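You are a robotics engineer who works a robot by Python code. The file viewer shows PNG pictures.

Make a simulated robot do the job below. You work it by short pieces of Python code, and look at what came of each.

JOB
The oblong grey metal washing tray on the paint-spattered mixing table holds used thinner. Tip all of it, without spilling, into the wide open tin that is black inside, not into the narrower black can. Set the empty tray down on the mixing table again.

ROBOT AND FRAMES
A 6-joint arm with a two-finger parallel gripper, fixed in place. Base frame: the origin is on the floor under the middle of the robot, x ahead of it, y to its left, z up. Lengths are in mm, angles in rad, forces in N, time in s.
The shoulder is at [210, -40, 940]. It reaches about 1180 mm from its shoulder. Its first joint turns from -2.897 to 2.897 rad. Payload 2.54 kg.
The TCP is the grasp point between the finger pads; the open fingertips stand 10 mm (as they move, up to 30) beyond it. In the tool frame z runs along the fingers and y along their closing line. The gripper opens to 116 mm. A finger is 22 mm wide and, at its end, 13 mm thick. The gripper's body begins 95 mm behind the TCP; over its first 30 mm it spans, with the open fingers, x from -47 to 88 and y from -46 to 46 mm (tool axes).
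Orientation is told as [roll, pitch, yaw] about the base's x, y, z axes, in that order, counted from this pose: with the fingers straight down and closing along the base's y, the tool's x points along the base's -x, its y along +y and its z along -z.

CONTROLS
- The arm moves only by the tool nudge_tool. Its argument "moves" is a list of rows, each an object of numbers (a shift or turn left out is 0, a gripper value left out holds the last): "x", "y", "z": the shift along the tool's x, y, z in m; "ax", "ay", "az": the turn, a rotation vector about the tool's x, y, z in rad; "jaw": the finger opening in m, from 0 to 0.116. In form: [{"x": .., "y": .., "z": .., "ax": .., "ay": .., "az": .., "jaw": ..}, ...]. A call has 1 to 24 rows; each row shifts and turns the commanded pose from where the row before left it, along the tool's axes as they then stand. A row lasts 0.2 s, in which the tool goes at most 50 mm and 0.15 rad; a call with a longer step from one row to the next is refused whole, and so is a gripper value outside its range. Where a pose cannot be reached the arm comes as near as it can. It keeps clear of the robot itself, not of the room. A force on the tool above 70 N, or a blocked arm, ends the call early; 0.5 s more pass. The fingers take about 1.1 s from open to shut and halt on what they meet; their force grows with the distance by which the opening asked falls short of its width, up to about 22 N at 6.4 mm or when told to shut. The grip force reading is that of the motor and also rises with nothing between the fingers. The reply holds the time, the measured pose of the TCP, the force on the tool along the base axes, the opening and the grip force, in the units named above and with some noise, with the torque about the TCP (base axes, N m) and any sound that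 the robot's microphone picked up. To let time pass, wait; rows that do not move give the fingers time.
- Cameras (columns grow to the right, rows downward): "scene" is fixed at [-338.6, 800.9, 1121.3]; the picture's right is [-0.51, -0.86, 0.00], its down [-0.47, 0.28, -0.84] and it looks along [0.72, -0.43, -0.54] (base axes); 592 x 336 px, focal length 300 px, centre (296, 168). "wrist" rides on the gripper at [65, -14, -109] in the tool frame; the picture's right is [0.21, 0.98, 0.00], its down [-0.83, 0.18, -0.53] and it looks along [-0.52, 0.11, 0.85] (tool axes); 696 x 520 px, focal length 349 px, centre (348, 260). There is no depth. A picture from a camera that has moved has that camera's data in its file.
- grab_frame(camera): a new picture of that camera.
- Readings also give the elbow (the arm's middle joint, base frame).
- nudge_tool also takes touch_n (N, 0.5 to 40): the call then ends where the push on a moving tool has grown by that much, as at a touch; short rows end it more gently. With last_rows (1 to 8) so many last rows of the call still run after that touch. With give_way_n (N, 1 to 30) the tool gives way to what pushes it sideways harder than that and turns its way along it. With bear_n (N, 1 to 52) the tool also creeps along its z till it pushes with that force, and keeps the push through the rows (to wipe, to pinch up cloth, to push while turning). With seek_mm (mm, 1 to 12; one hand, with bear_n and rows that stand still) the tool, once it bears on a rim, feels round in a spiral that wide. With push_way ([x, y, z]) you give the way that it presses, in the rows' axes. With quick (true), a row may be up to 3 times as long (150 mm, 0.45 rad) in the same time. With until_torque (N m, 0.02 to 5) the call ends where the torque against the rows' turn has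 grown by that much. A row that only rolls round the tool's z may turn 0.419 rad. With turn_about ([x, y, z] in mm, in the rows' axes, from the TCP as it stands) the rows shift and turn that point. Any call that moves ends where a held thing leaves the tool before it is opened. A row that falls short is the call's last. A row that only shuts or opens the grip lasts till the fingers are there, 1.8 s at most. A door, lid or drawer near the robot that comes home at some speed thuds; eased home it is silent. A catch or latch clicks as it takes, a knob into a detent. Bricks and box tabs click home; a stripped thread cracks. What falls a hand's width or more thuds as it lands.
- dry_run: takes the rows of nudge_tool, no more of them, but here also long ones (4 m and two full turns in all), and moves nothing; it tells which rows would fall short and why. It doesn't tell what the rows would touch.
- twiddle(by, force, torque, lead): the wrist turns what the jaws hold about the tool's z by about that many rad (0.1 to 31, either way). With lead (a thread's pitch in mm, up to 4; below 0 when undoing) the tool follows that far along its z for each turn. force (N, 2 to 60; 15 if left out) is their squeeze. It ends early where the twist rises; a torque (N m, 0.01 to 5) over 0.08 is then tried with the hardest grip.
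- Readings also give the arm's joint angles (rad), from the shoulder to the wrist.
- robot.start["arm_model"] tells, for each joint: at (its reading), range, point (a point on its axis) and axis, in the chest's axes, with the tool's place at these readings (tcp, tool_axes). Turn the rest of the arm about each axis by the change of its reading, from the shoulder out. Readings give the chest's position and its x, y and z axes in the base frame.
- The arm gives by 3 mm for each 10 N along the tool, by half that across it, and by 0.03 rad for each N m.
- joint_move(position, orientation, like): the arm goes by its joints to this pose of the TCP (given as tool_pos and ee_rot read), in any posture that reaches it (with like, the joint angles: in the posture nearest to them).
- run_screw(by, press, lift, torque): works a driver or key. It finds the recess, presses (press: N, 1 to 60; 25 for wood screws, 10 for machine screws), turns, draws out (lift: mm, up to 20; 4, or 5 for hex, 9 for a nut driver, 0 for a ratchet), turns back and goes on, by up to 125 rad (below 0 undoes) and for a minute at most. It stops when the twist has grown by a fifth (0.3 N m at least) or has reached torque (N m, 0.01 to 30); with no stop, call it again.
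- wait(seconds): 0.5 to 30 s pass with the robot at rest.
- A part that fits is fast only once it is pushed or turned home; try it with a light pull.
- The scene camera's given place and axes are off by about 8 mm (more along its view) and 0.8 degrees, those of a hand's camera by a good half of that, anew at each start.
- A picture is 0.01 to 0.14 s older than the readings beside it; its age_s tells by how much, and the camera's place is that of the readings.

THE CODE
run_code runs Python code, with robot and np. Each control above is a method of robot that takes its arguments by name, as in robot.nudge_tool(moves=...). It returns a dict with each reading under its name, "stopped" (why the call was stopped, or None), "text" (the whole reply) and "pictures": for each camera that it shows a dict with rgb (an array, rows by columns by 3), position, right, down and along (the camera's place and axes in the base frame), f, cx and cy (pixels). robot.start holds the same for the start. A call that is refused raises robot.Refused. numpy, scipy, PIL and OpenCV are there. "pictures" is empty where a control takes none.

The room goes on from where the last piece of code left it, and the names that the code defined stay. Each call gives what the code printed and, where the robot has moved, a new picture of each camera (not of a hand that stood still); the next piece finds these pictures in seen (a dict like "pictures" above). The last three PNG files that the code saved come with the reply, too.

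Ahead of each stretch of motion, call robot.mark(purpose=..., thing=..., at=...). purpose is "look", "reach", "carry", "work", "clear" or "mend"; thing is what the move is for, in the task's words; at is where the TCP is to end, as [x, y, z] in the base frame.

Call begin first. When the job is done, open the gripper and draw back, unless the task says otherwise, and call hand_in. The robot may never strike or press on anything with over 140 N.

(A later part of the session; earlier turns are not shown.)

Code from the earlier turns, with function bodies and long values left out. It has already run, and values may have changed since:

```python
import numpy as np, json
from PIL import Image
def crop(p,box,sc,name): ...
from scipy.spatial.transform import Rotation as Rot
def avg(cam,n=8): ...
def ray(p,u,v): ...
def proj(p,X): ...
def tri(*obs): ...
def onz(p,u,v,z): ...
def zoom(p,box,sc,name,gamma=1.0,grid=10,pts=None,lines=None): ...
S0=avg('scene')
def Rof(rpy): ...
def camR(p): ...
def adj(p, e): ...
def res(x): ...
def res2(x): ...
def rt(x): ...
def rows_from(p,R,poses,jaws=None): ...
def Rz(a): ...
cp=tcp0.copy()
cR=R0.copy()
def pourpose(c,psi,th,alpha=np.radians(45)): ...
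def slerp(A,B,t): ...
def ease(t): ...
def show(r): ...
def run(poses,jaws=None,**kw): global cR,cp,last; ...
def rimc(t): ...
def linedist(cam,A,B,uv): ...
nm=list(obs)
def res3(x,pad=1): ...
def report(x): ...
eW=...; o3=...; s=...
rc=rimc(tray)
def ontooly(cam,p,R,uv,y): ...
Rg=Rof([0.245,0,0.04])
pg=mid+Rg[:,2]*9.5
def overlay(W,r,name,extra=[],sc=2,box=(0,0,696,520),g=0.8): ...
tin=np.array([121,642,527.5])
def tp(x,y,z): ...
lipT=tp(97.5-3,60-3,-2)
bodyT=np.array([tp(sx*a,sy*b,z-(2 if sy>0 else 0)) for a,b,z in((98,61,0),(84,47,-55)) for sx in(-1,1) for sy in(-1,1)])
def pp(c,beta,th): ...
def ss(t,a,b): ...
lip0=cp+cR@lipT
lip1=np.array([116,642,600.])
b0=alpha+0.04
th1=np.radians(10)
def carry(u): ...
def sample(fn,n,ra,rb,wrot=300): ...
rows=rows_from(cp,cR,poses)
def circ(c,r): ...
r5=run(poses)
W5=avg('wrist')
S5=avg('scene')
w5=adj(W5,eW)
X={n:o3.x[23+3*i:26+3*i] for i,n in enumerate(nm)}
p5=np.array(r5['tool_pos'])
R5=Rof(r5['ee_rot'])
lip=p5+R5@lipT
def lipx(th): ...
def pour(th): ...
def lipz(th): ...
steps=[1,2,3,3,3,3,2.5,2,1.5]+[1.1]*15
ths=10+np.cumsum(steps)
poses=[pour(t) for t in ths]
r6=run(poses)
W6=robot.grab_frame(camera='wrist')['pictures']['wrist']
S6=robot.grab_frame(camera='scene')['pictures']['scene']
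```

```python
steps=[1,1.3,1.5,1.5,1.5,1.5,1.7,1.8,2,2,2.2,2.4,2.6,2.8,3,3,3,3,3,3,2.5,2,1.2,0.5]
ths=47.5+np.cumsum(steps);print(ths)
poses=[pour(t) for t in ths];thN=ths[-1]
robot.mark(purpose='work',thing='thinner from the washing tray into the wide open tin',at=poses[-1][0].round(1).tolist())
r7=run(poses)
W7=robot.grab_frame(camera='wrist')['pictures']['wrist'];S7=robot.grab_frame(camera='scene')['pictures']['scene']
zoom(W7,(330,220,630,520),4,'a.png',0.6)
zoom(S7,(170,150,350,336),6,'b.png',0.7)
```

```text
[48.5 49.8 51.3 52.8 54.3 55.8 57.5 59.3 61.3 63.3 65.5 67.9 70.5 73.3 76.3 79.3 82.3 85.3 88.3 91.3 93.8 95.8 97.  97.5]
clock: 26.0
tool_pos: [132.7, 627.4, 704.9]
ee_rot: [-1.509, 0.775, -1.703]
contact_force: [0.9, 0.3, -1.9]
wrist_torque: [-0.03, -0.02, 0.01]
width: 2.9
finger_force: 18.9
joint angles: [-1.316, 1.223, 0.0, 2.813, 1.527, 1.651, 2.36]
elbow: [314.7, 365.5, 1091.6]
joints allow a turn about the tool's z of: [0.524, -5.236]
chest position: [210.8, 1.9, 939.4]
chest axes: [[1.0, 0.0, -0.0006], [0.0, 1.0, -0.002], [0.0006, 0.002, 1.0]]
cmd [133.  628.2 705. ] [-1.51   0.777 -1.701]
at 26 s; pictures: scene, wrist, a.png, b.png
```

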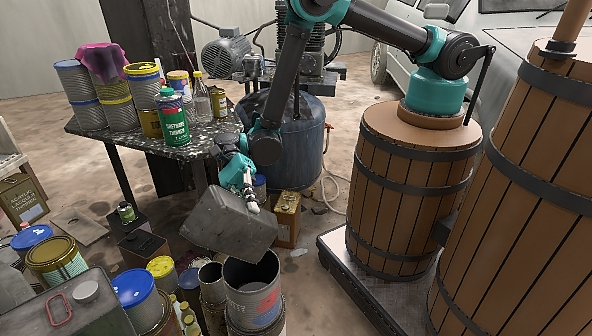

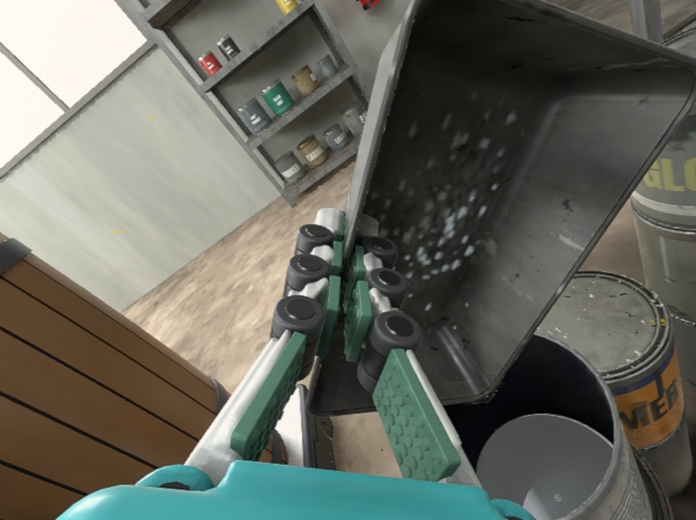

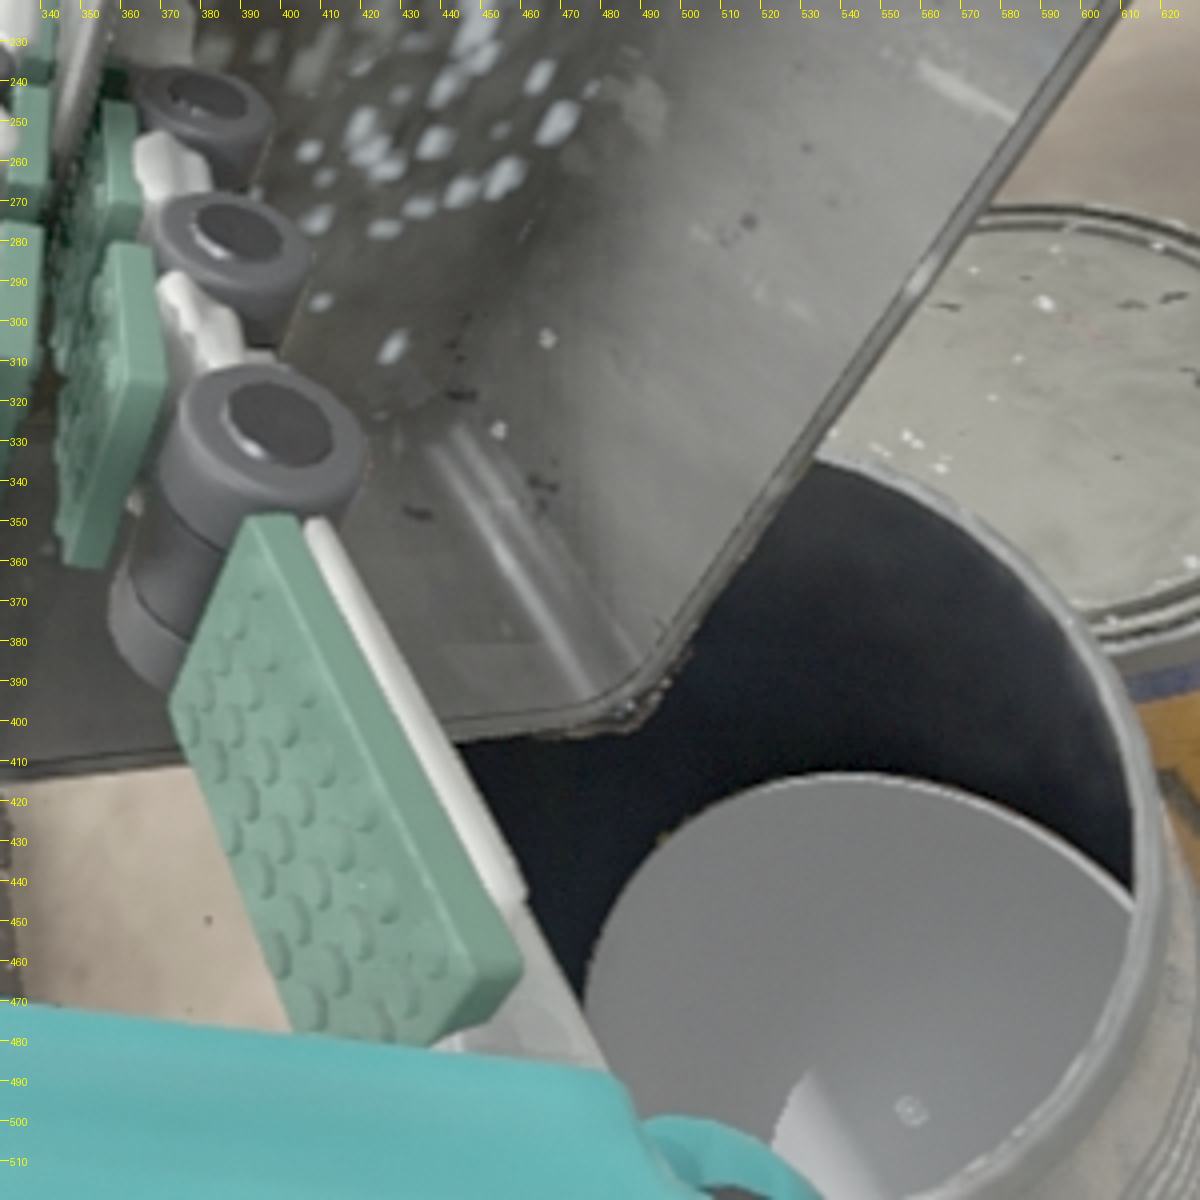

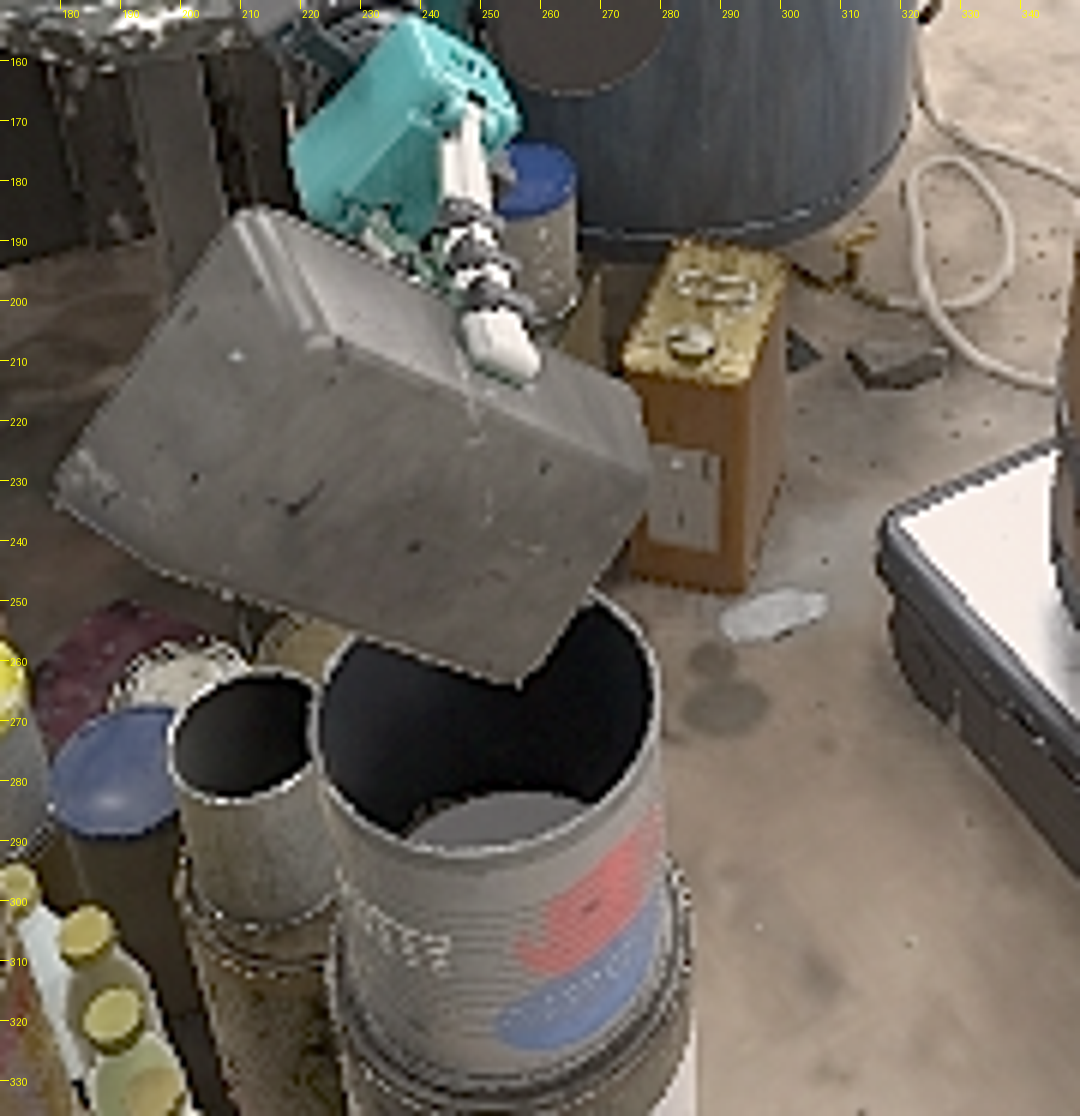

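```python
r8=robot.wait(seconds=1.5);show(r8)
W8=avg('wrist',4);zoom(W8,(330,220,630,520),4,'a.png',0.6)
pset=pg+[5,0,0]
lipA=cp+cR@lipT;lipB=pset+[0,0,22]+Rg@lipT
def back(u):
    th=np.radians(thN)*(1-np.sin(np.pi/2*min(1,u/0.72)))
    x=lipA[0]+(lipB[0]-lipA[0])*ss(u,0.05,0.97)
    y=lipA[1]+(lipB[1]-lipA[1])*ss(u,0.2,0.7)
    z=lipA[2]+(714-lipA[2])*ss(u,0.0,0.55)+(lipB[2]-714)*ss(u,0.78,1)
    return pp([x,y,z],b0*ss(u,0.2,0.75),th)
poses=sample(back,24,2.5,4,wrot=335)
rows=rows_from(cp,cR,poses)
for (p,R),r in zip(poses,rows):
    B=p+bodyT@R.T
    print(p.round(),round(1000*np.linalg.norm([r['x'],r['y'],r['z']])),round(np.linalg.norm([r['ax'],r['ay'],r['az']]),3),'lip',(p+R@lipT).round(),'xmax',B[:,0].max().round(),'ymax',B[:,1].max().round(),'low',B[np.argmin(B[:,2])].round(),'wrist',(p-245*R[:,2]).round())
print(robot.dry_run(moves=rows)['text'])
```

```text
clock: 27.5
tool_pos: [132.1, 627.6, 704.5]
ee_rot: [-1.509, 0.775, -1.701]
contact_force: [0.2, 0.5, -1.0]
mean force: [-0.06, -0.18, -1.02]
wrist_torque: [-0.06, 0.0, -0.03]
width: 2.9
finger_force: 19.5
joint angles: [-1.316, 1.223, 0.0, 2.815, 1.525, 1.653, 2.36]
elbow: [317.1, 365.3, 1092.2]
chest position: [210.8, 1.9, 939.4]
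chest axes: [[1.0, 0.0, -0.0006], [0.0, 1.0, -0.002], [0.0006, 0.002, 1.0]]
[129. 628. 705.] 4 0.027 lip [121. 642. 558.] xmax 146.0 ymax 781.0 low [120. 642. 553.] wrist [370. 586. 723.]
[117. 628. 707.] 12 0.081 lip [121. 642. 559.] xmax 128.0 ymax 781.0 low [121. 642. 554.] wrist [356. 586. 743.]
[ 98. 628. 710.] 20 0.136 lip [121. 642. 564.] xmax 122.0 ymax 781.0 low [122. 642. 559.] wrist [329. 586. 778.]
[ 84. 628. 713.] 15 0.136 lip [127. 642. 572.] xmax 128.0 ymax 781.0 low [128. 642. 567.] wrist [304. 586. 813.]
[ 76. 628. 717.] 9 0.136 lip [138. 642. 583.] xmax 140.0 ymax 781.0 low [ 81. 642. 576.] wrist [281. 586. 845.]
[ 75. 628. 721.] 4 0.136 lip [154. 642. 597.] xmax 157.0 ymax 781.0 low [100. 642. 582.] wrist [260. 586. 876.]
[ 81. 628. 725.] 7 0.136 lip [177. 642. 613.] xmax 180.0 ymax 780.0 low [124. 642. 591.] wrist [244. 586. 904.]
[ 95. 623. 729.] 15 0.135 lip [204. 640. 630.] xmax 208.0 ymax 776.0 low [155. 639. 602.] wrist [234. 585. 927.]
[116. 613. 732.] 24 0.135 lip [236. 636. 648.] xmax 240.0 ymax 766.0 low [191. 633. 613.] wrist [231. 580. 946.]
[145. 599. 735.] 32 0.135 lip [272. 631. 665.] xmax 276.0 ymax 752.0 low [232. 625. 625.] wrist [235. 569. 960.]
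[180. 581. 736.] 39 0.135 lip [310. 625. 681.] xmax 315.0 ymax 734.0 low [275. 617. 637.] wrist [248. 554. 970.]
[220. 562. 736.] 45 0.132 lip [351. 618. 695.] xmax 355.0 ymax 712.0 low [321. 609. 648.] wrist [268. 533. 974.]
[262. 543. 734.] 45 0.118 lip [389. 612. 705.] xmax 394.0 ymax 690.0 low [364. 601. 655.] wrist [294. 511. 975.]
[304. 526. 731.] 45 0.106 lip [427. 606. 711.] xmax 431.0 ymax 668.0 low [405. 595. 660.] wrist [325. 490. 972.]
[346. 511. 725.] 45 0.096 lip [463. 601. 714.] xmax 468.0 ymax 648.0 low [445. 590. 661.] wrist [358. 469. 967.]
[389. 497. 719.] 45 0.087 lip [500. 596. 714.] xmax 504.0 ymax 629.0 low [484. 585. 660.] wrist [395. 450. 959.]
[432. 486. 713.] 45 0.078 lip [536. 592. 714.] xmax 540.0 ymax 612.0 low [523. 581. 660.] wrist [435. 434. 953.]
[477. 477. 709.] 45 0.066 lip [574. 589. 714.] xmax 578.0 ymax 598.0 low [563. 579. 659.] wrist [478. 421. 948.]
[522. 472. 707.] 45 0.048 lip [614. 588. 714.] xmax 620.0 ymax 592.0 low [603. 577. 659.] wrist [523. 413. 945.]
[567. 470. 707.] 45 0.018 lip [657. 588. 714.] xmax 665.0 ymax 592.0 low [479. 571. 659.] wrist [570. 411. 944.]
[607. 470. 705.] 40 0.0 lip [697. 588. 712.] xmax 705.0 ymax 592.0 low [519. 571. 657.] wrist [609. 411. 943.]
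[634. 470. 698.] 28 0.0 lip [724. 588. 705.] xmax 732.0 ymax 592.0 low [546. 571. 650.] wrist [637. 411. 936.]
[649. 470. 690.] 17 0.0 lip [739. 588. 697.] xmax 747.0 ymax 592.0 low [561. 571. 642.] wrist [652. 411. 928.]
[652. 470. 685.] 5 0.0 lip [742. 588. 692.] xmax 750.0 ymax 592.0 low [564. 571. 637.] wrist [654. 411. 923.]
every row is in reach
at 28 s; pictures: scene, wrist, a.png
```

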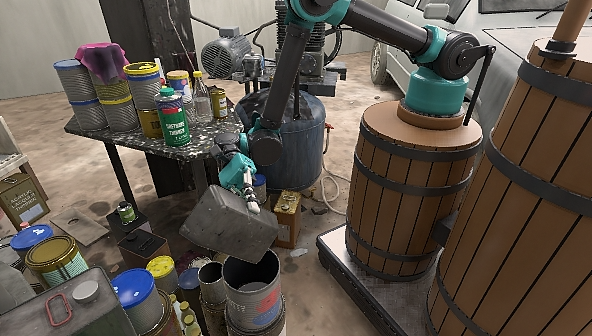

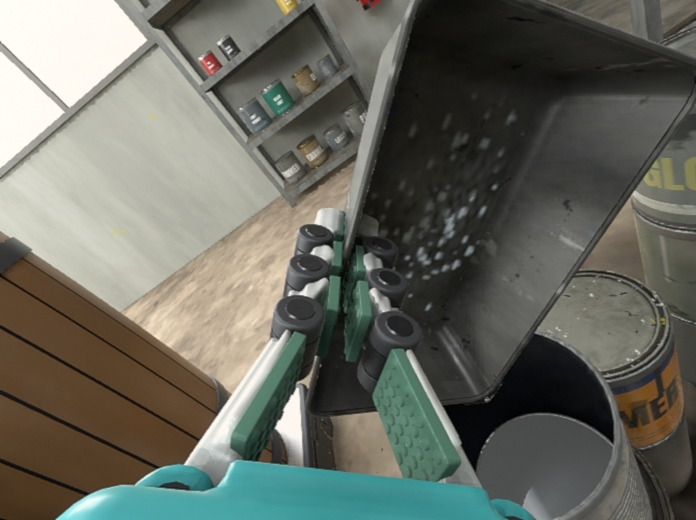

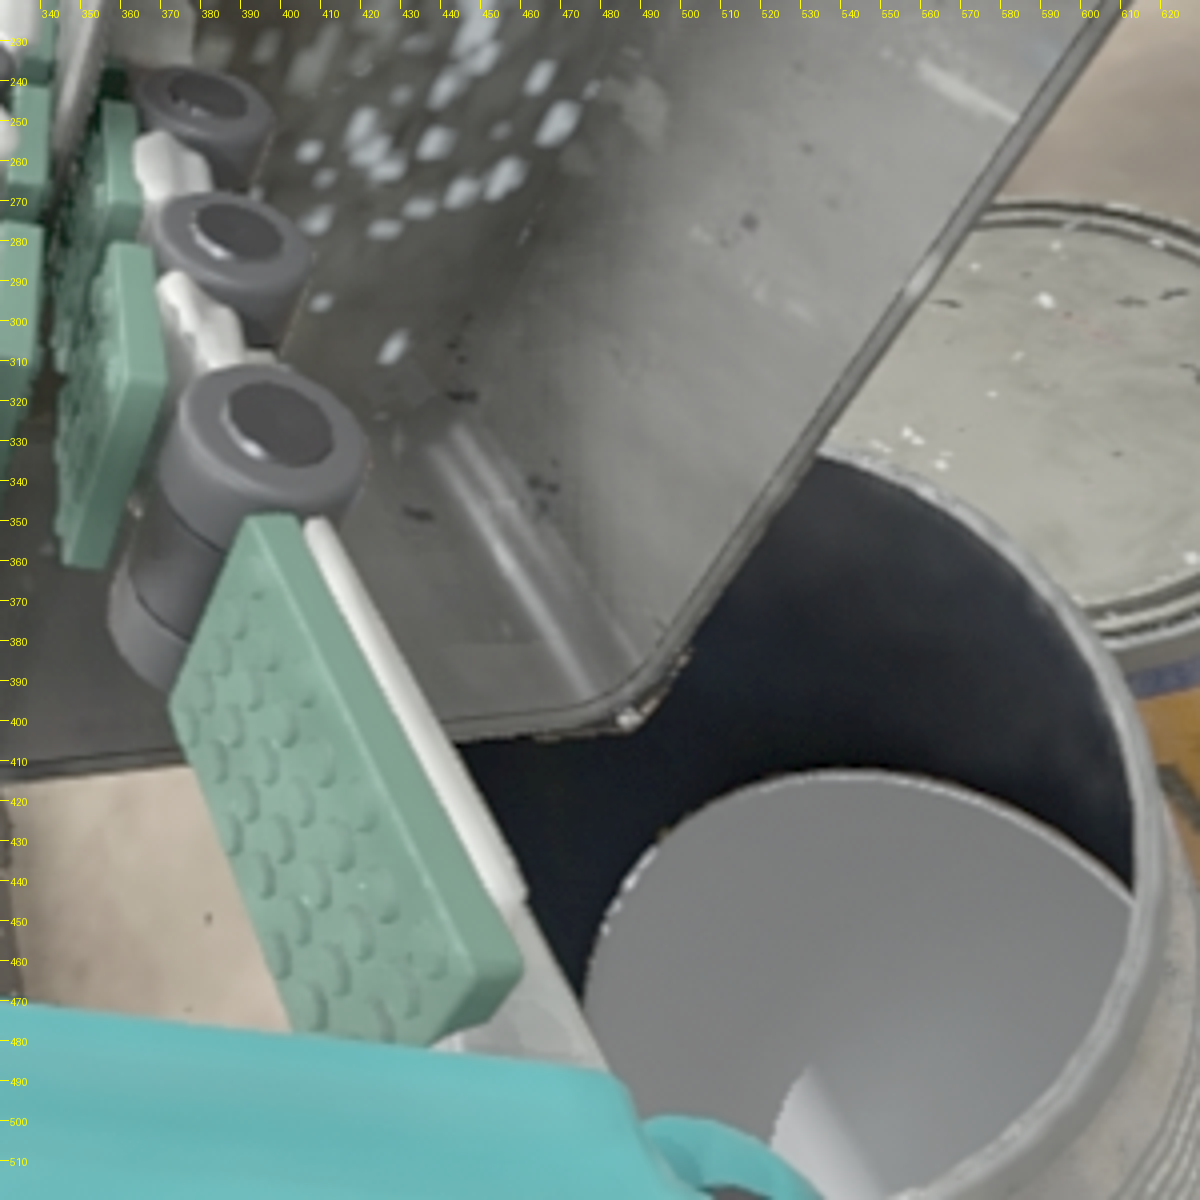

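```python
robot.mark(purpose='carry',thing='empty washing tray',at=pset.round(1).tolist())
r9=run(poses)
W9=avg('wrist',4);overlay(W9,r9,'a.png')
S9=avg('scene',4);zoom(S9,(150,70,300,336),5,'b.png',0.7,lines=[proj(s,circ(tin,68.5))])
```

```text
clock: 32.7
tool_pos: [651.8, 470.3, 685.2]
ee_rot: [0.244, 0.002, 0.041]
contact_force: [0.8, -0.6, -0.6]
wrist_torque: [-0.08, -0.01, -0.02]
width: 2.9
finger_force: 18.9
joint angles: [-0.792, 0.787, 0.0, 2.557, 0.182, 1.405, 0.737]
elbow: [431.5, 183.9, 1254.6]
joints allow a turn about the tool's z of: [2.269, -3.665]
chest position: [210.8, 1.7, 938.6]
chest axes: [[1.0, -0.0001, -0.0009], [0.0001, 1.0, -0.0013], [0.0009, 0.0013, 1.0]]
cmd [651.9 470.1 685.2] [0.245 0.    0.04 ]
at 33 s; pictures: scene, wrist, a.png, b.png
```

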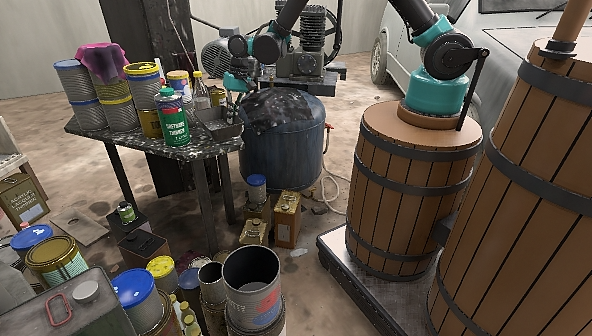

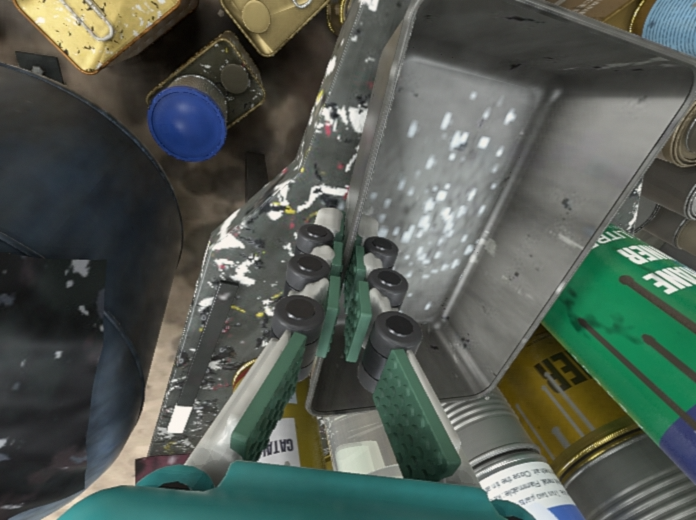

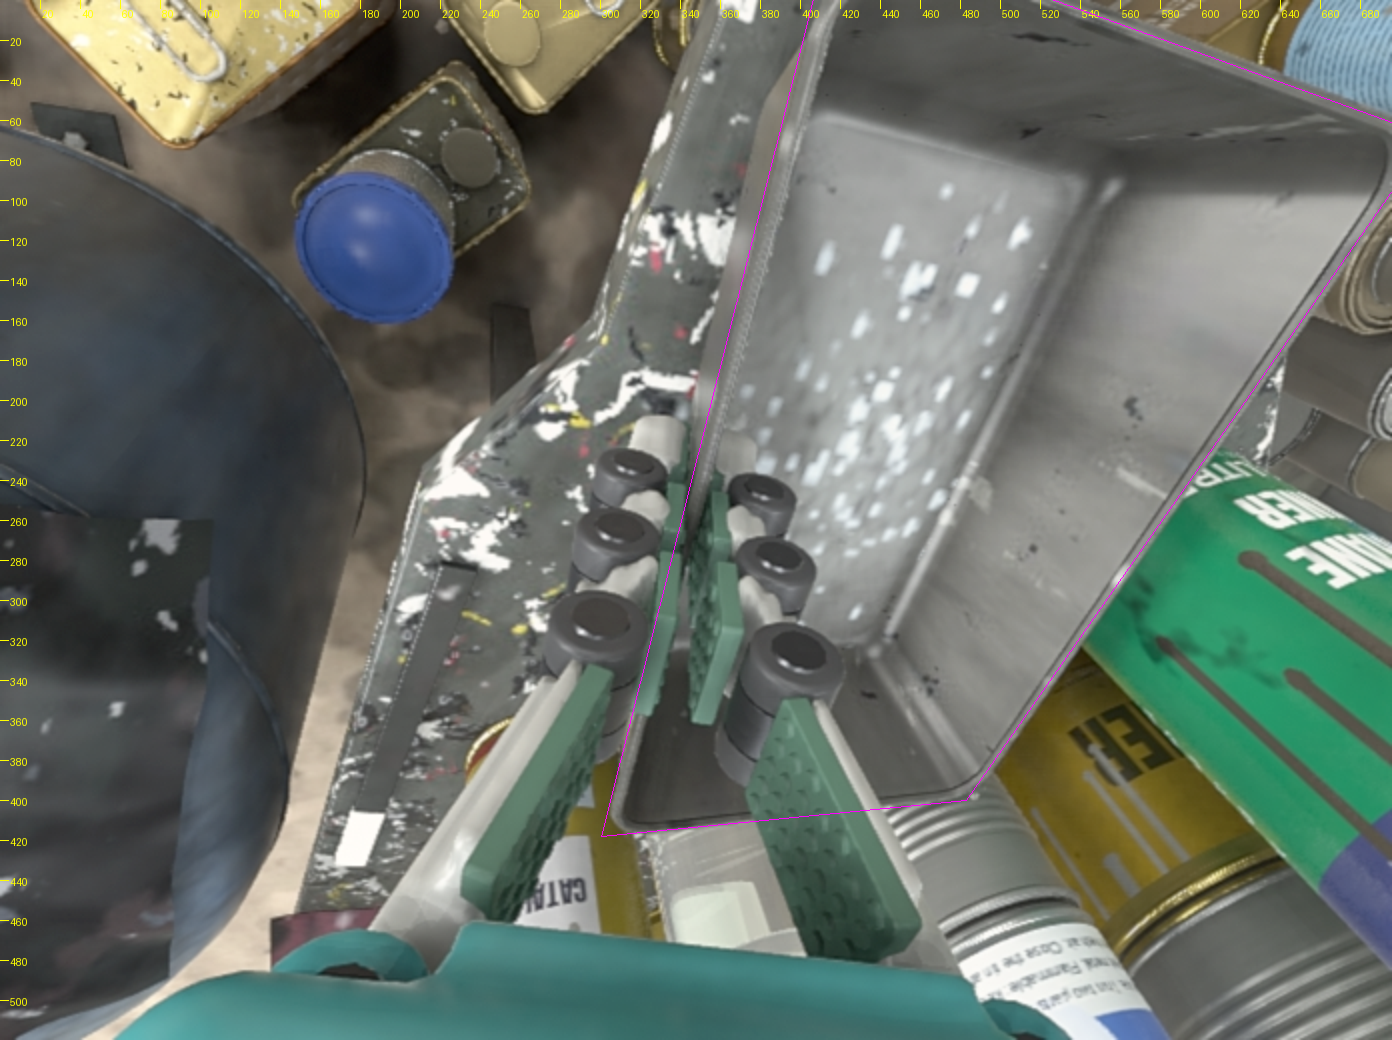

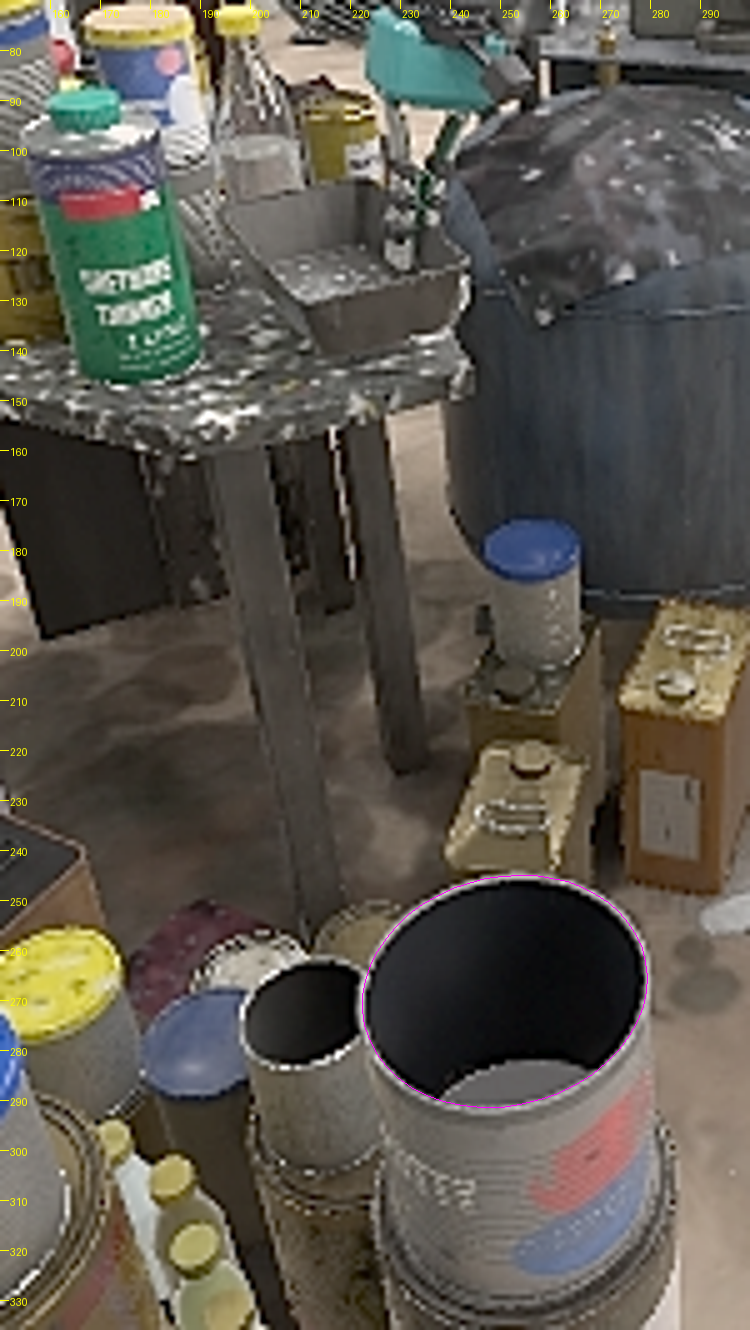

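```python
robot.mark(purpose='carry',thing='empty washing tray',at=pset.round(1).tolist())
a=cp.copy()
poses=[(a-[0,0,d],Rg) for d in (4,9,13.5,17,19.5,21,22)]
r10=run(poses,touch_n=4)
```

```text
clock: 34.6
tool_pos: [651.3, 470.1, 662.1]
ee_rot: [0.246, 0.0, 0.041]
contact_force: [0.4, -0.3, 0.2]
wrist_torque: [0.0, -0.05, 0.0]
width: 2.9
finger_force: 19.0
joint angles: [-0.792, 0.829, 0.0, 2.602, 0.182, 1.401, 0.737]
elbow: [440.6, 193.9, 1238.7]
joints allow a turn about the tool's z of: [2.269, -3.665]
chest position: [210.8, 1.7, 938.6]
chest axes: [[1.0, 0.0, -0.0008], [0.0, 1.0, -0.0012], [0.0008, 0.0012, 1.0]]
cmd [651.9 470.1 663.2] [0.245 0.    0.04 ]
at 35 s; pictures: scene, wrist
```

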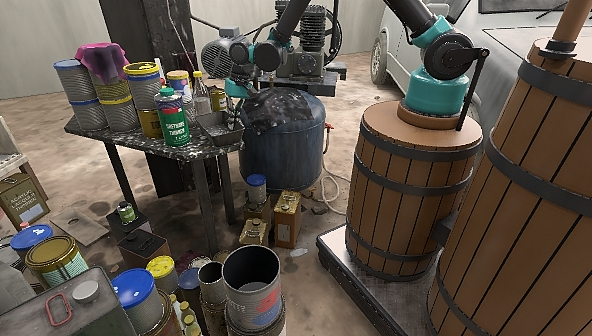

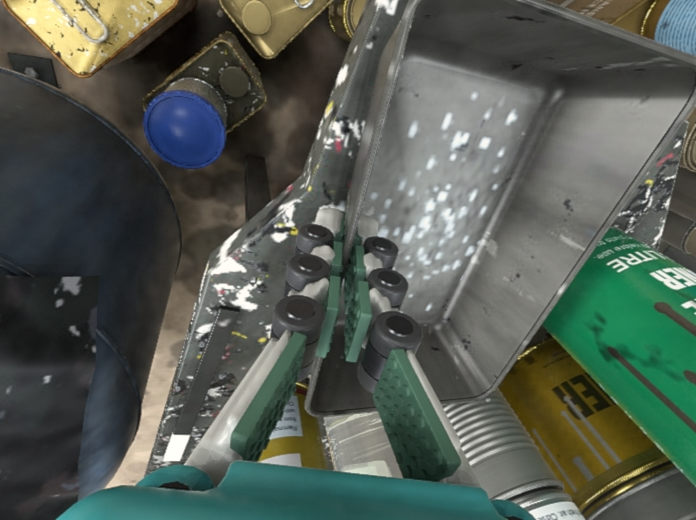

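```python
a=cp.copy();b=a-Rg[:,2]*130;e=a-Rg[:,2]*165+[-50,-10,0]
robot.mark(purpose='clear',thing='empty washing tray',at=e.round(1).tolist())
poses=[(a,Rg)]*3;jaws=[0.032,0.032,0.032]
n=10
for i in range(1,n+1):
    t=ease(i/n);p=(1-t)**2*a+2*t*(1-t)*b+t*t*e;poses.append((p,Rg));jaws.append(0.032 if p[2]-a[2]<70 else 0.116)
r11=run(poses,jaws)
W11=avg('wrist',4);S11=avg('scene',8)
w11=adj(W11,eW)
zoom(W11,(0,0,696,520),2,'a.png',0.8,grid=20,lines=[[proj(w11,rc[k]+[5,-1.5,0]) for k in('nr','nl','fl','fr','nr')]])
zoom(S11,(0,0,400,336),4,'b.png',0.8,grid=0)
d=np.abs(S11['rgb'].astype(float)-S0['rgb']).max(2)
Image.fromarray(np.clip(d*4,0,255).astype(np.uint8)).resize((1184,672)).save('c.png')
```

```text
clock: 38.0
tool_pos: [604.4, 422.4, 823.7]
ee_rot: [0.244, 0.0, 0.041]
contact_force: [0.0, -1.0, -0.4]
wrist_torque: [0.01, -0.02, -0.04]
width: 116.1
finger_force: 0.1
joint angles: [-0.792, 0.433, 0.0, 2.365, 0.18, 1.403, 0.738]
elbow: [342.0, 93.7, 1343.3]
joints allow a turn about the tool's z of: [2.269, -3.665]
chest position: [210.7, 1.3, 938.6]
chest axes: [[1.0, 0.0, -0.0007], [0.0, 1.0, -0.0009], [0.0007, 0.0009, 1.0]]
cmd [603.5 420.1 823.3] [0.245 0.    0.04 ]
at 38 s; pictures: scene, wrist, a.png, b.png, c.png
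```

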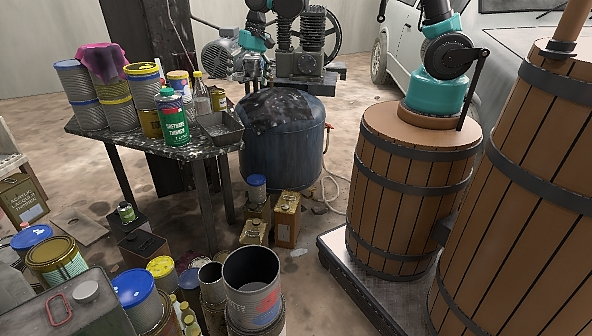

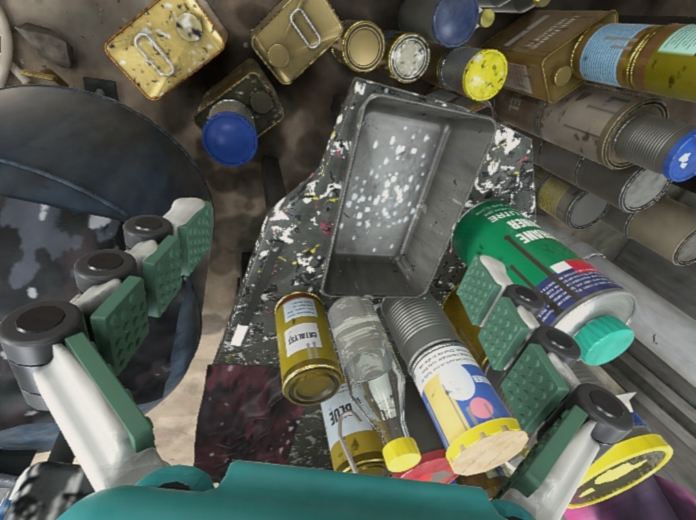

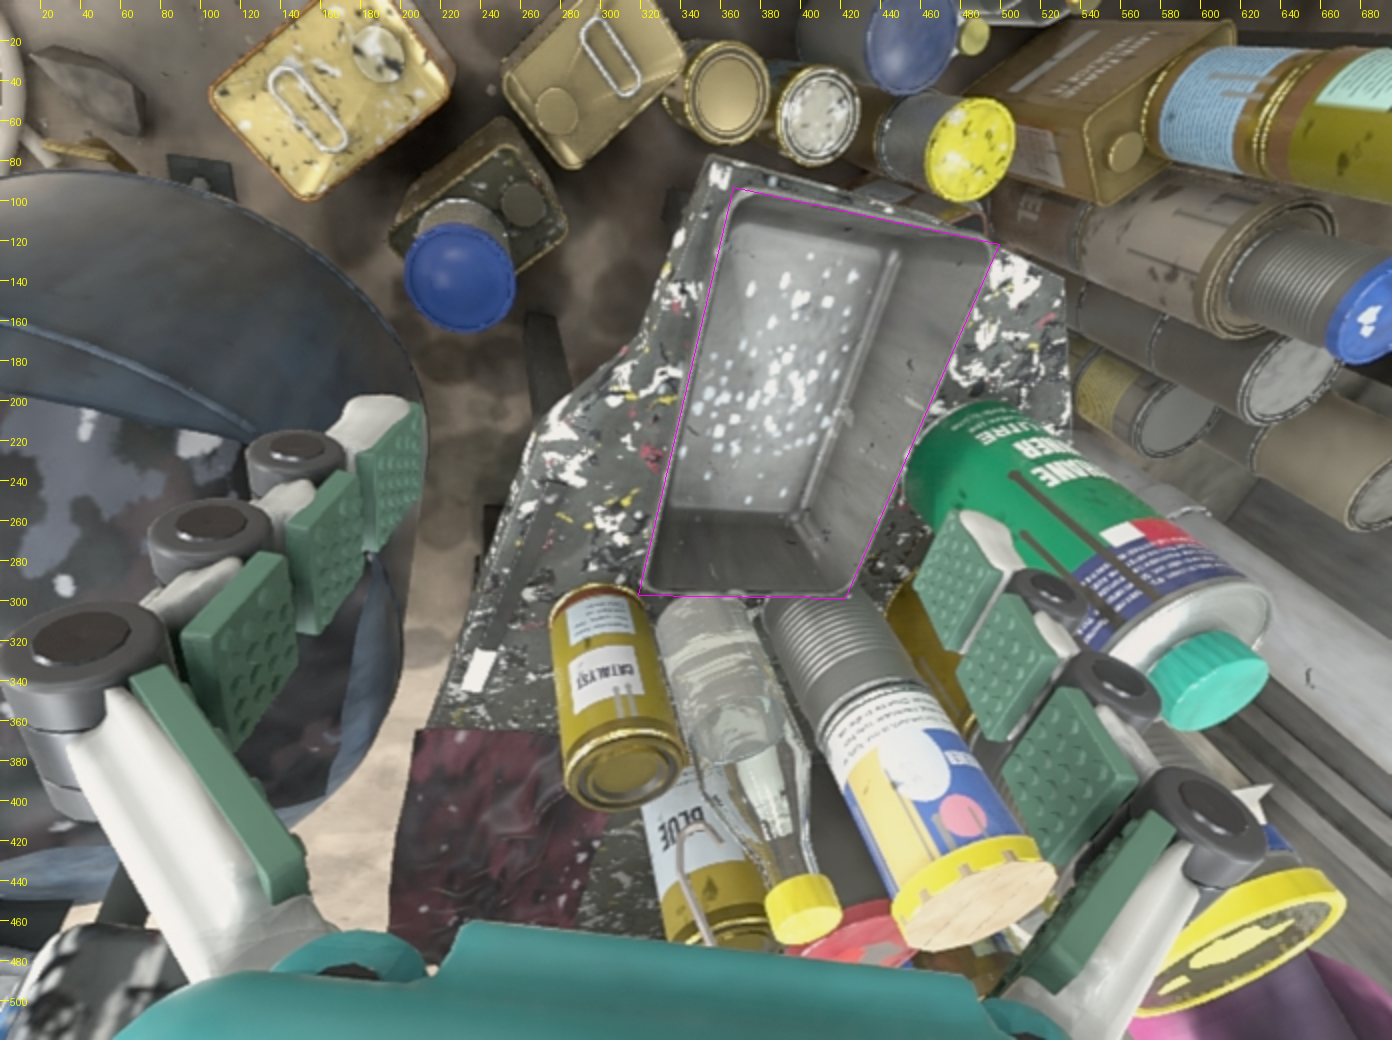

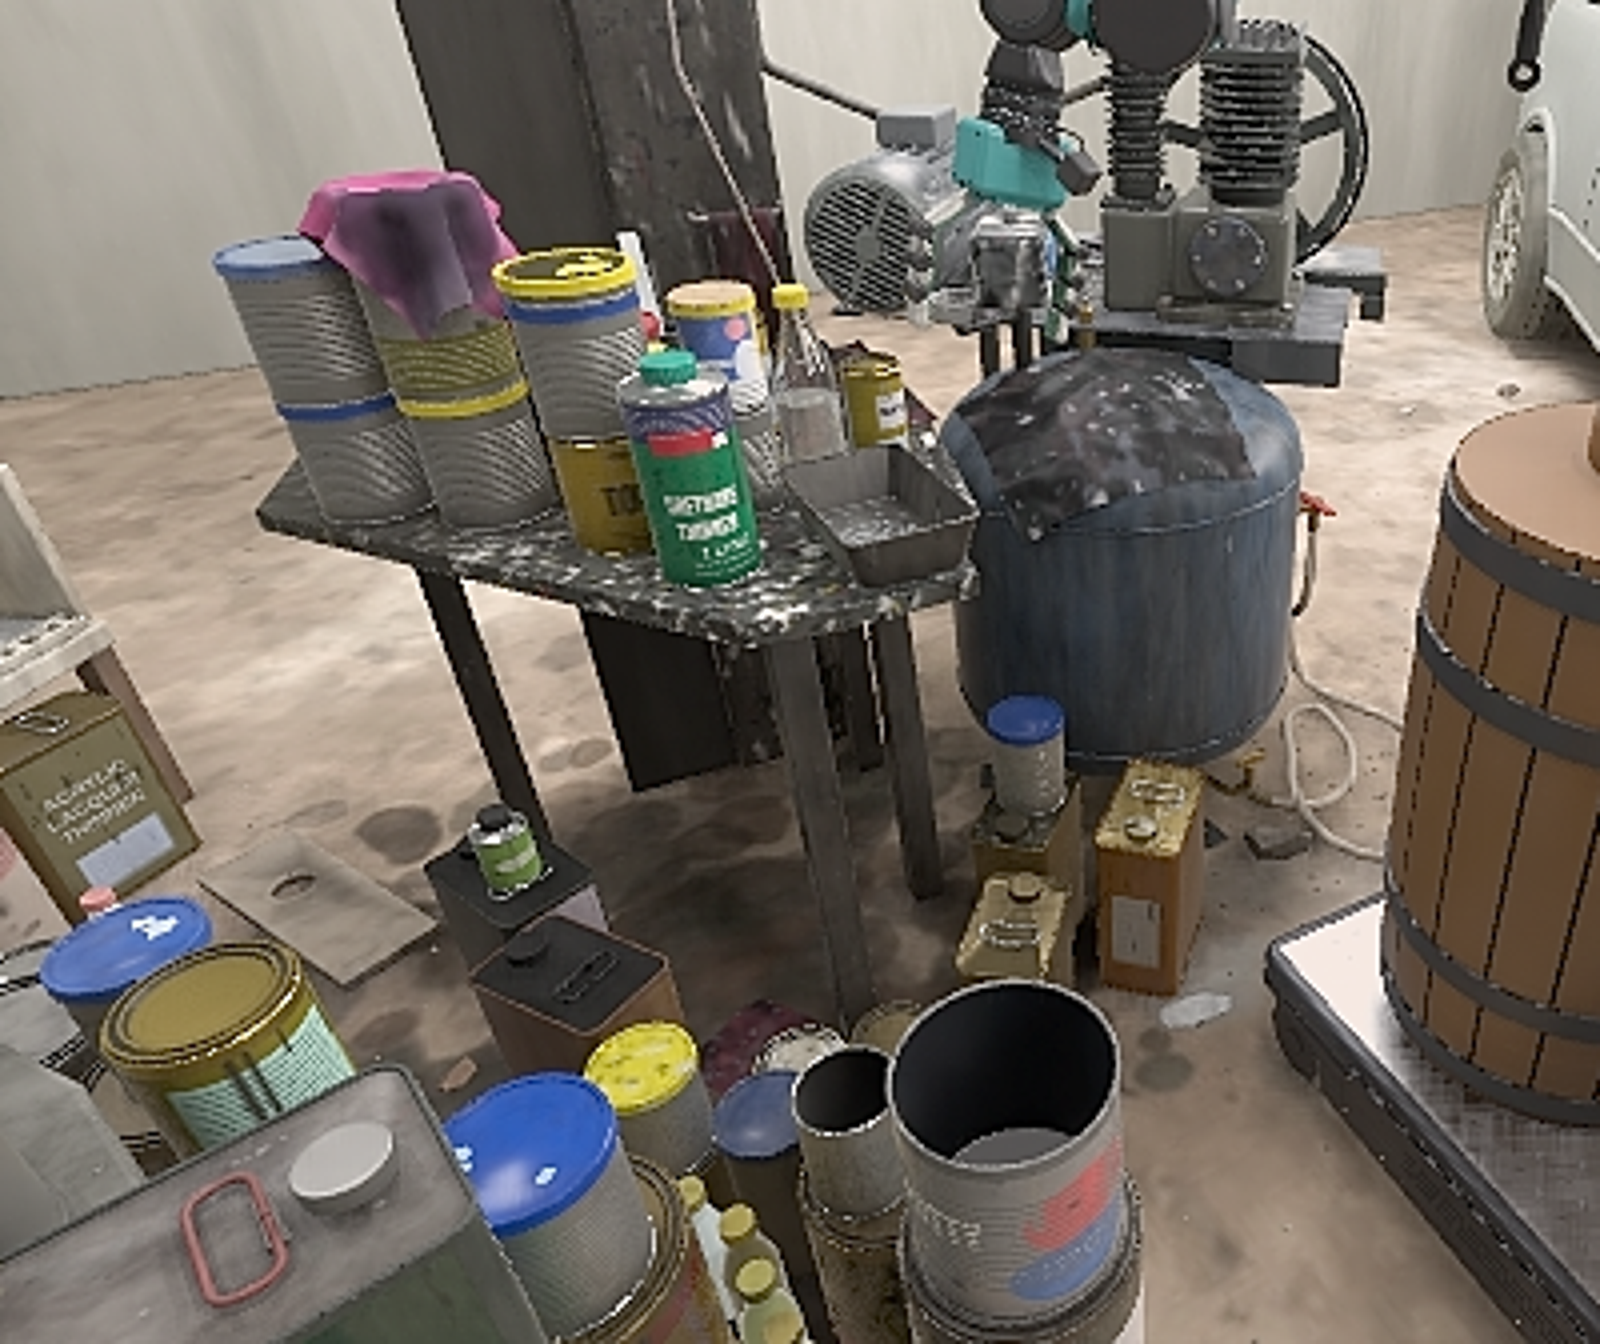

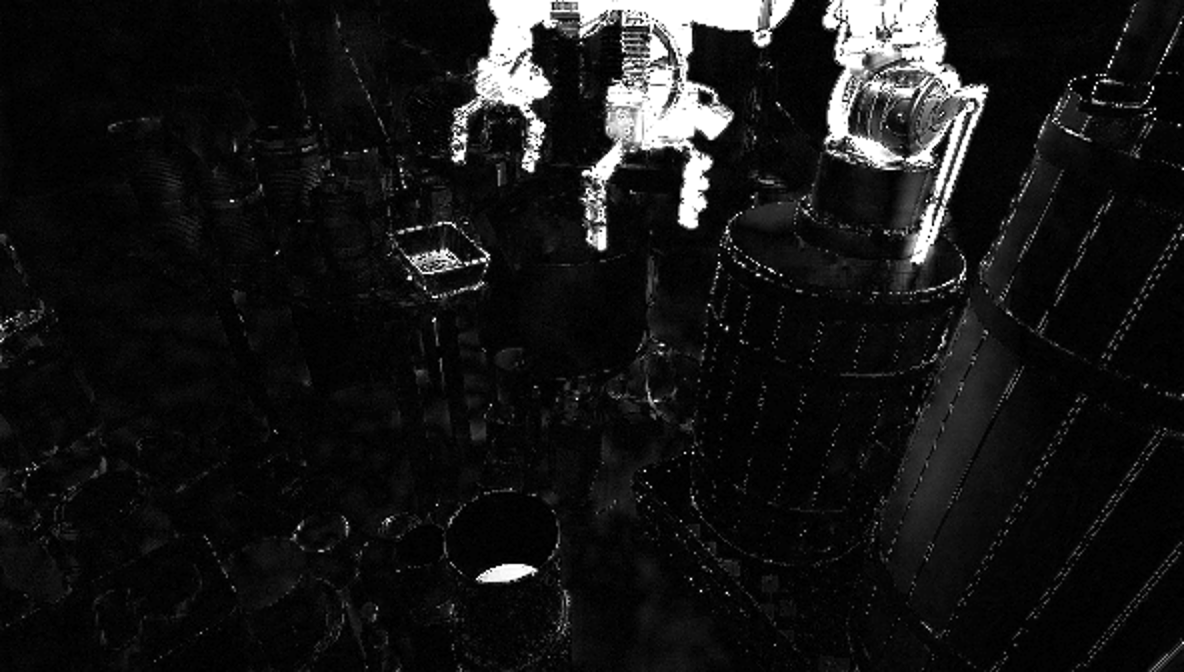

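Request:
hand_in()

```text
Handed in.
```

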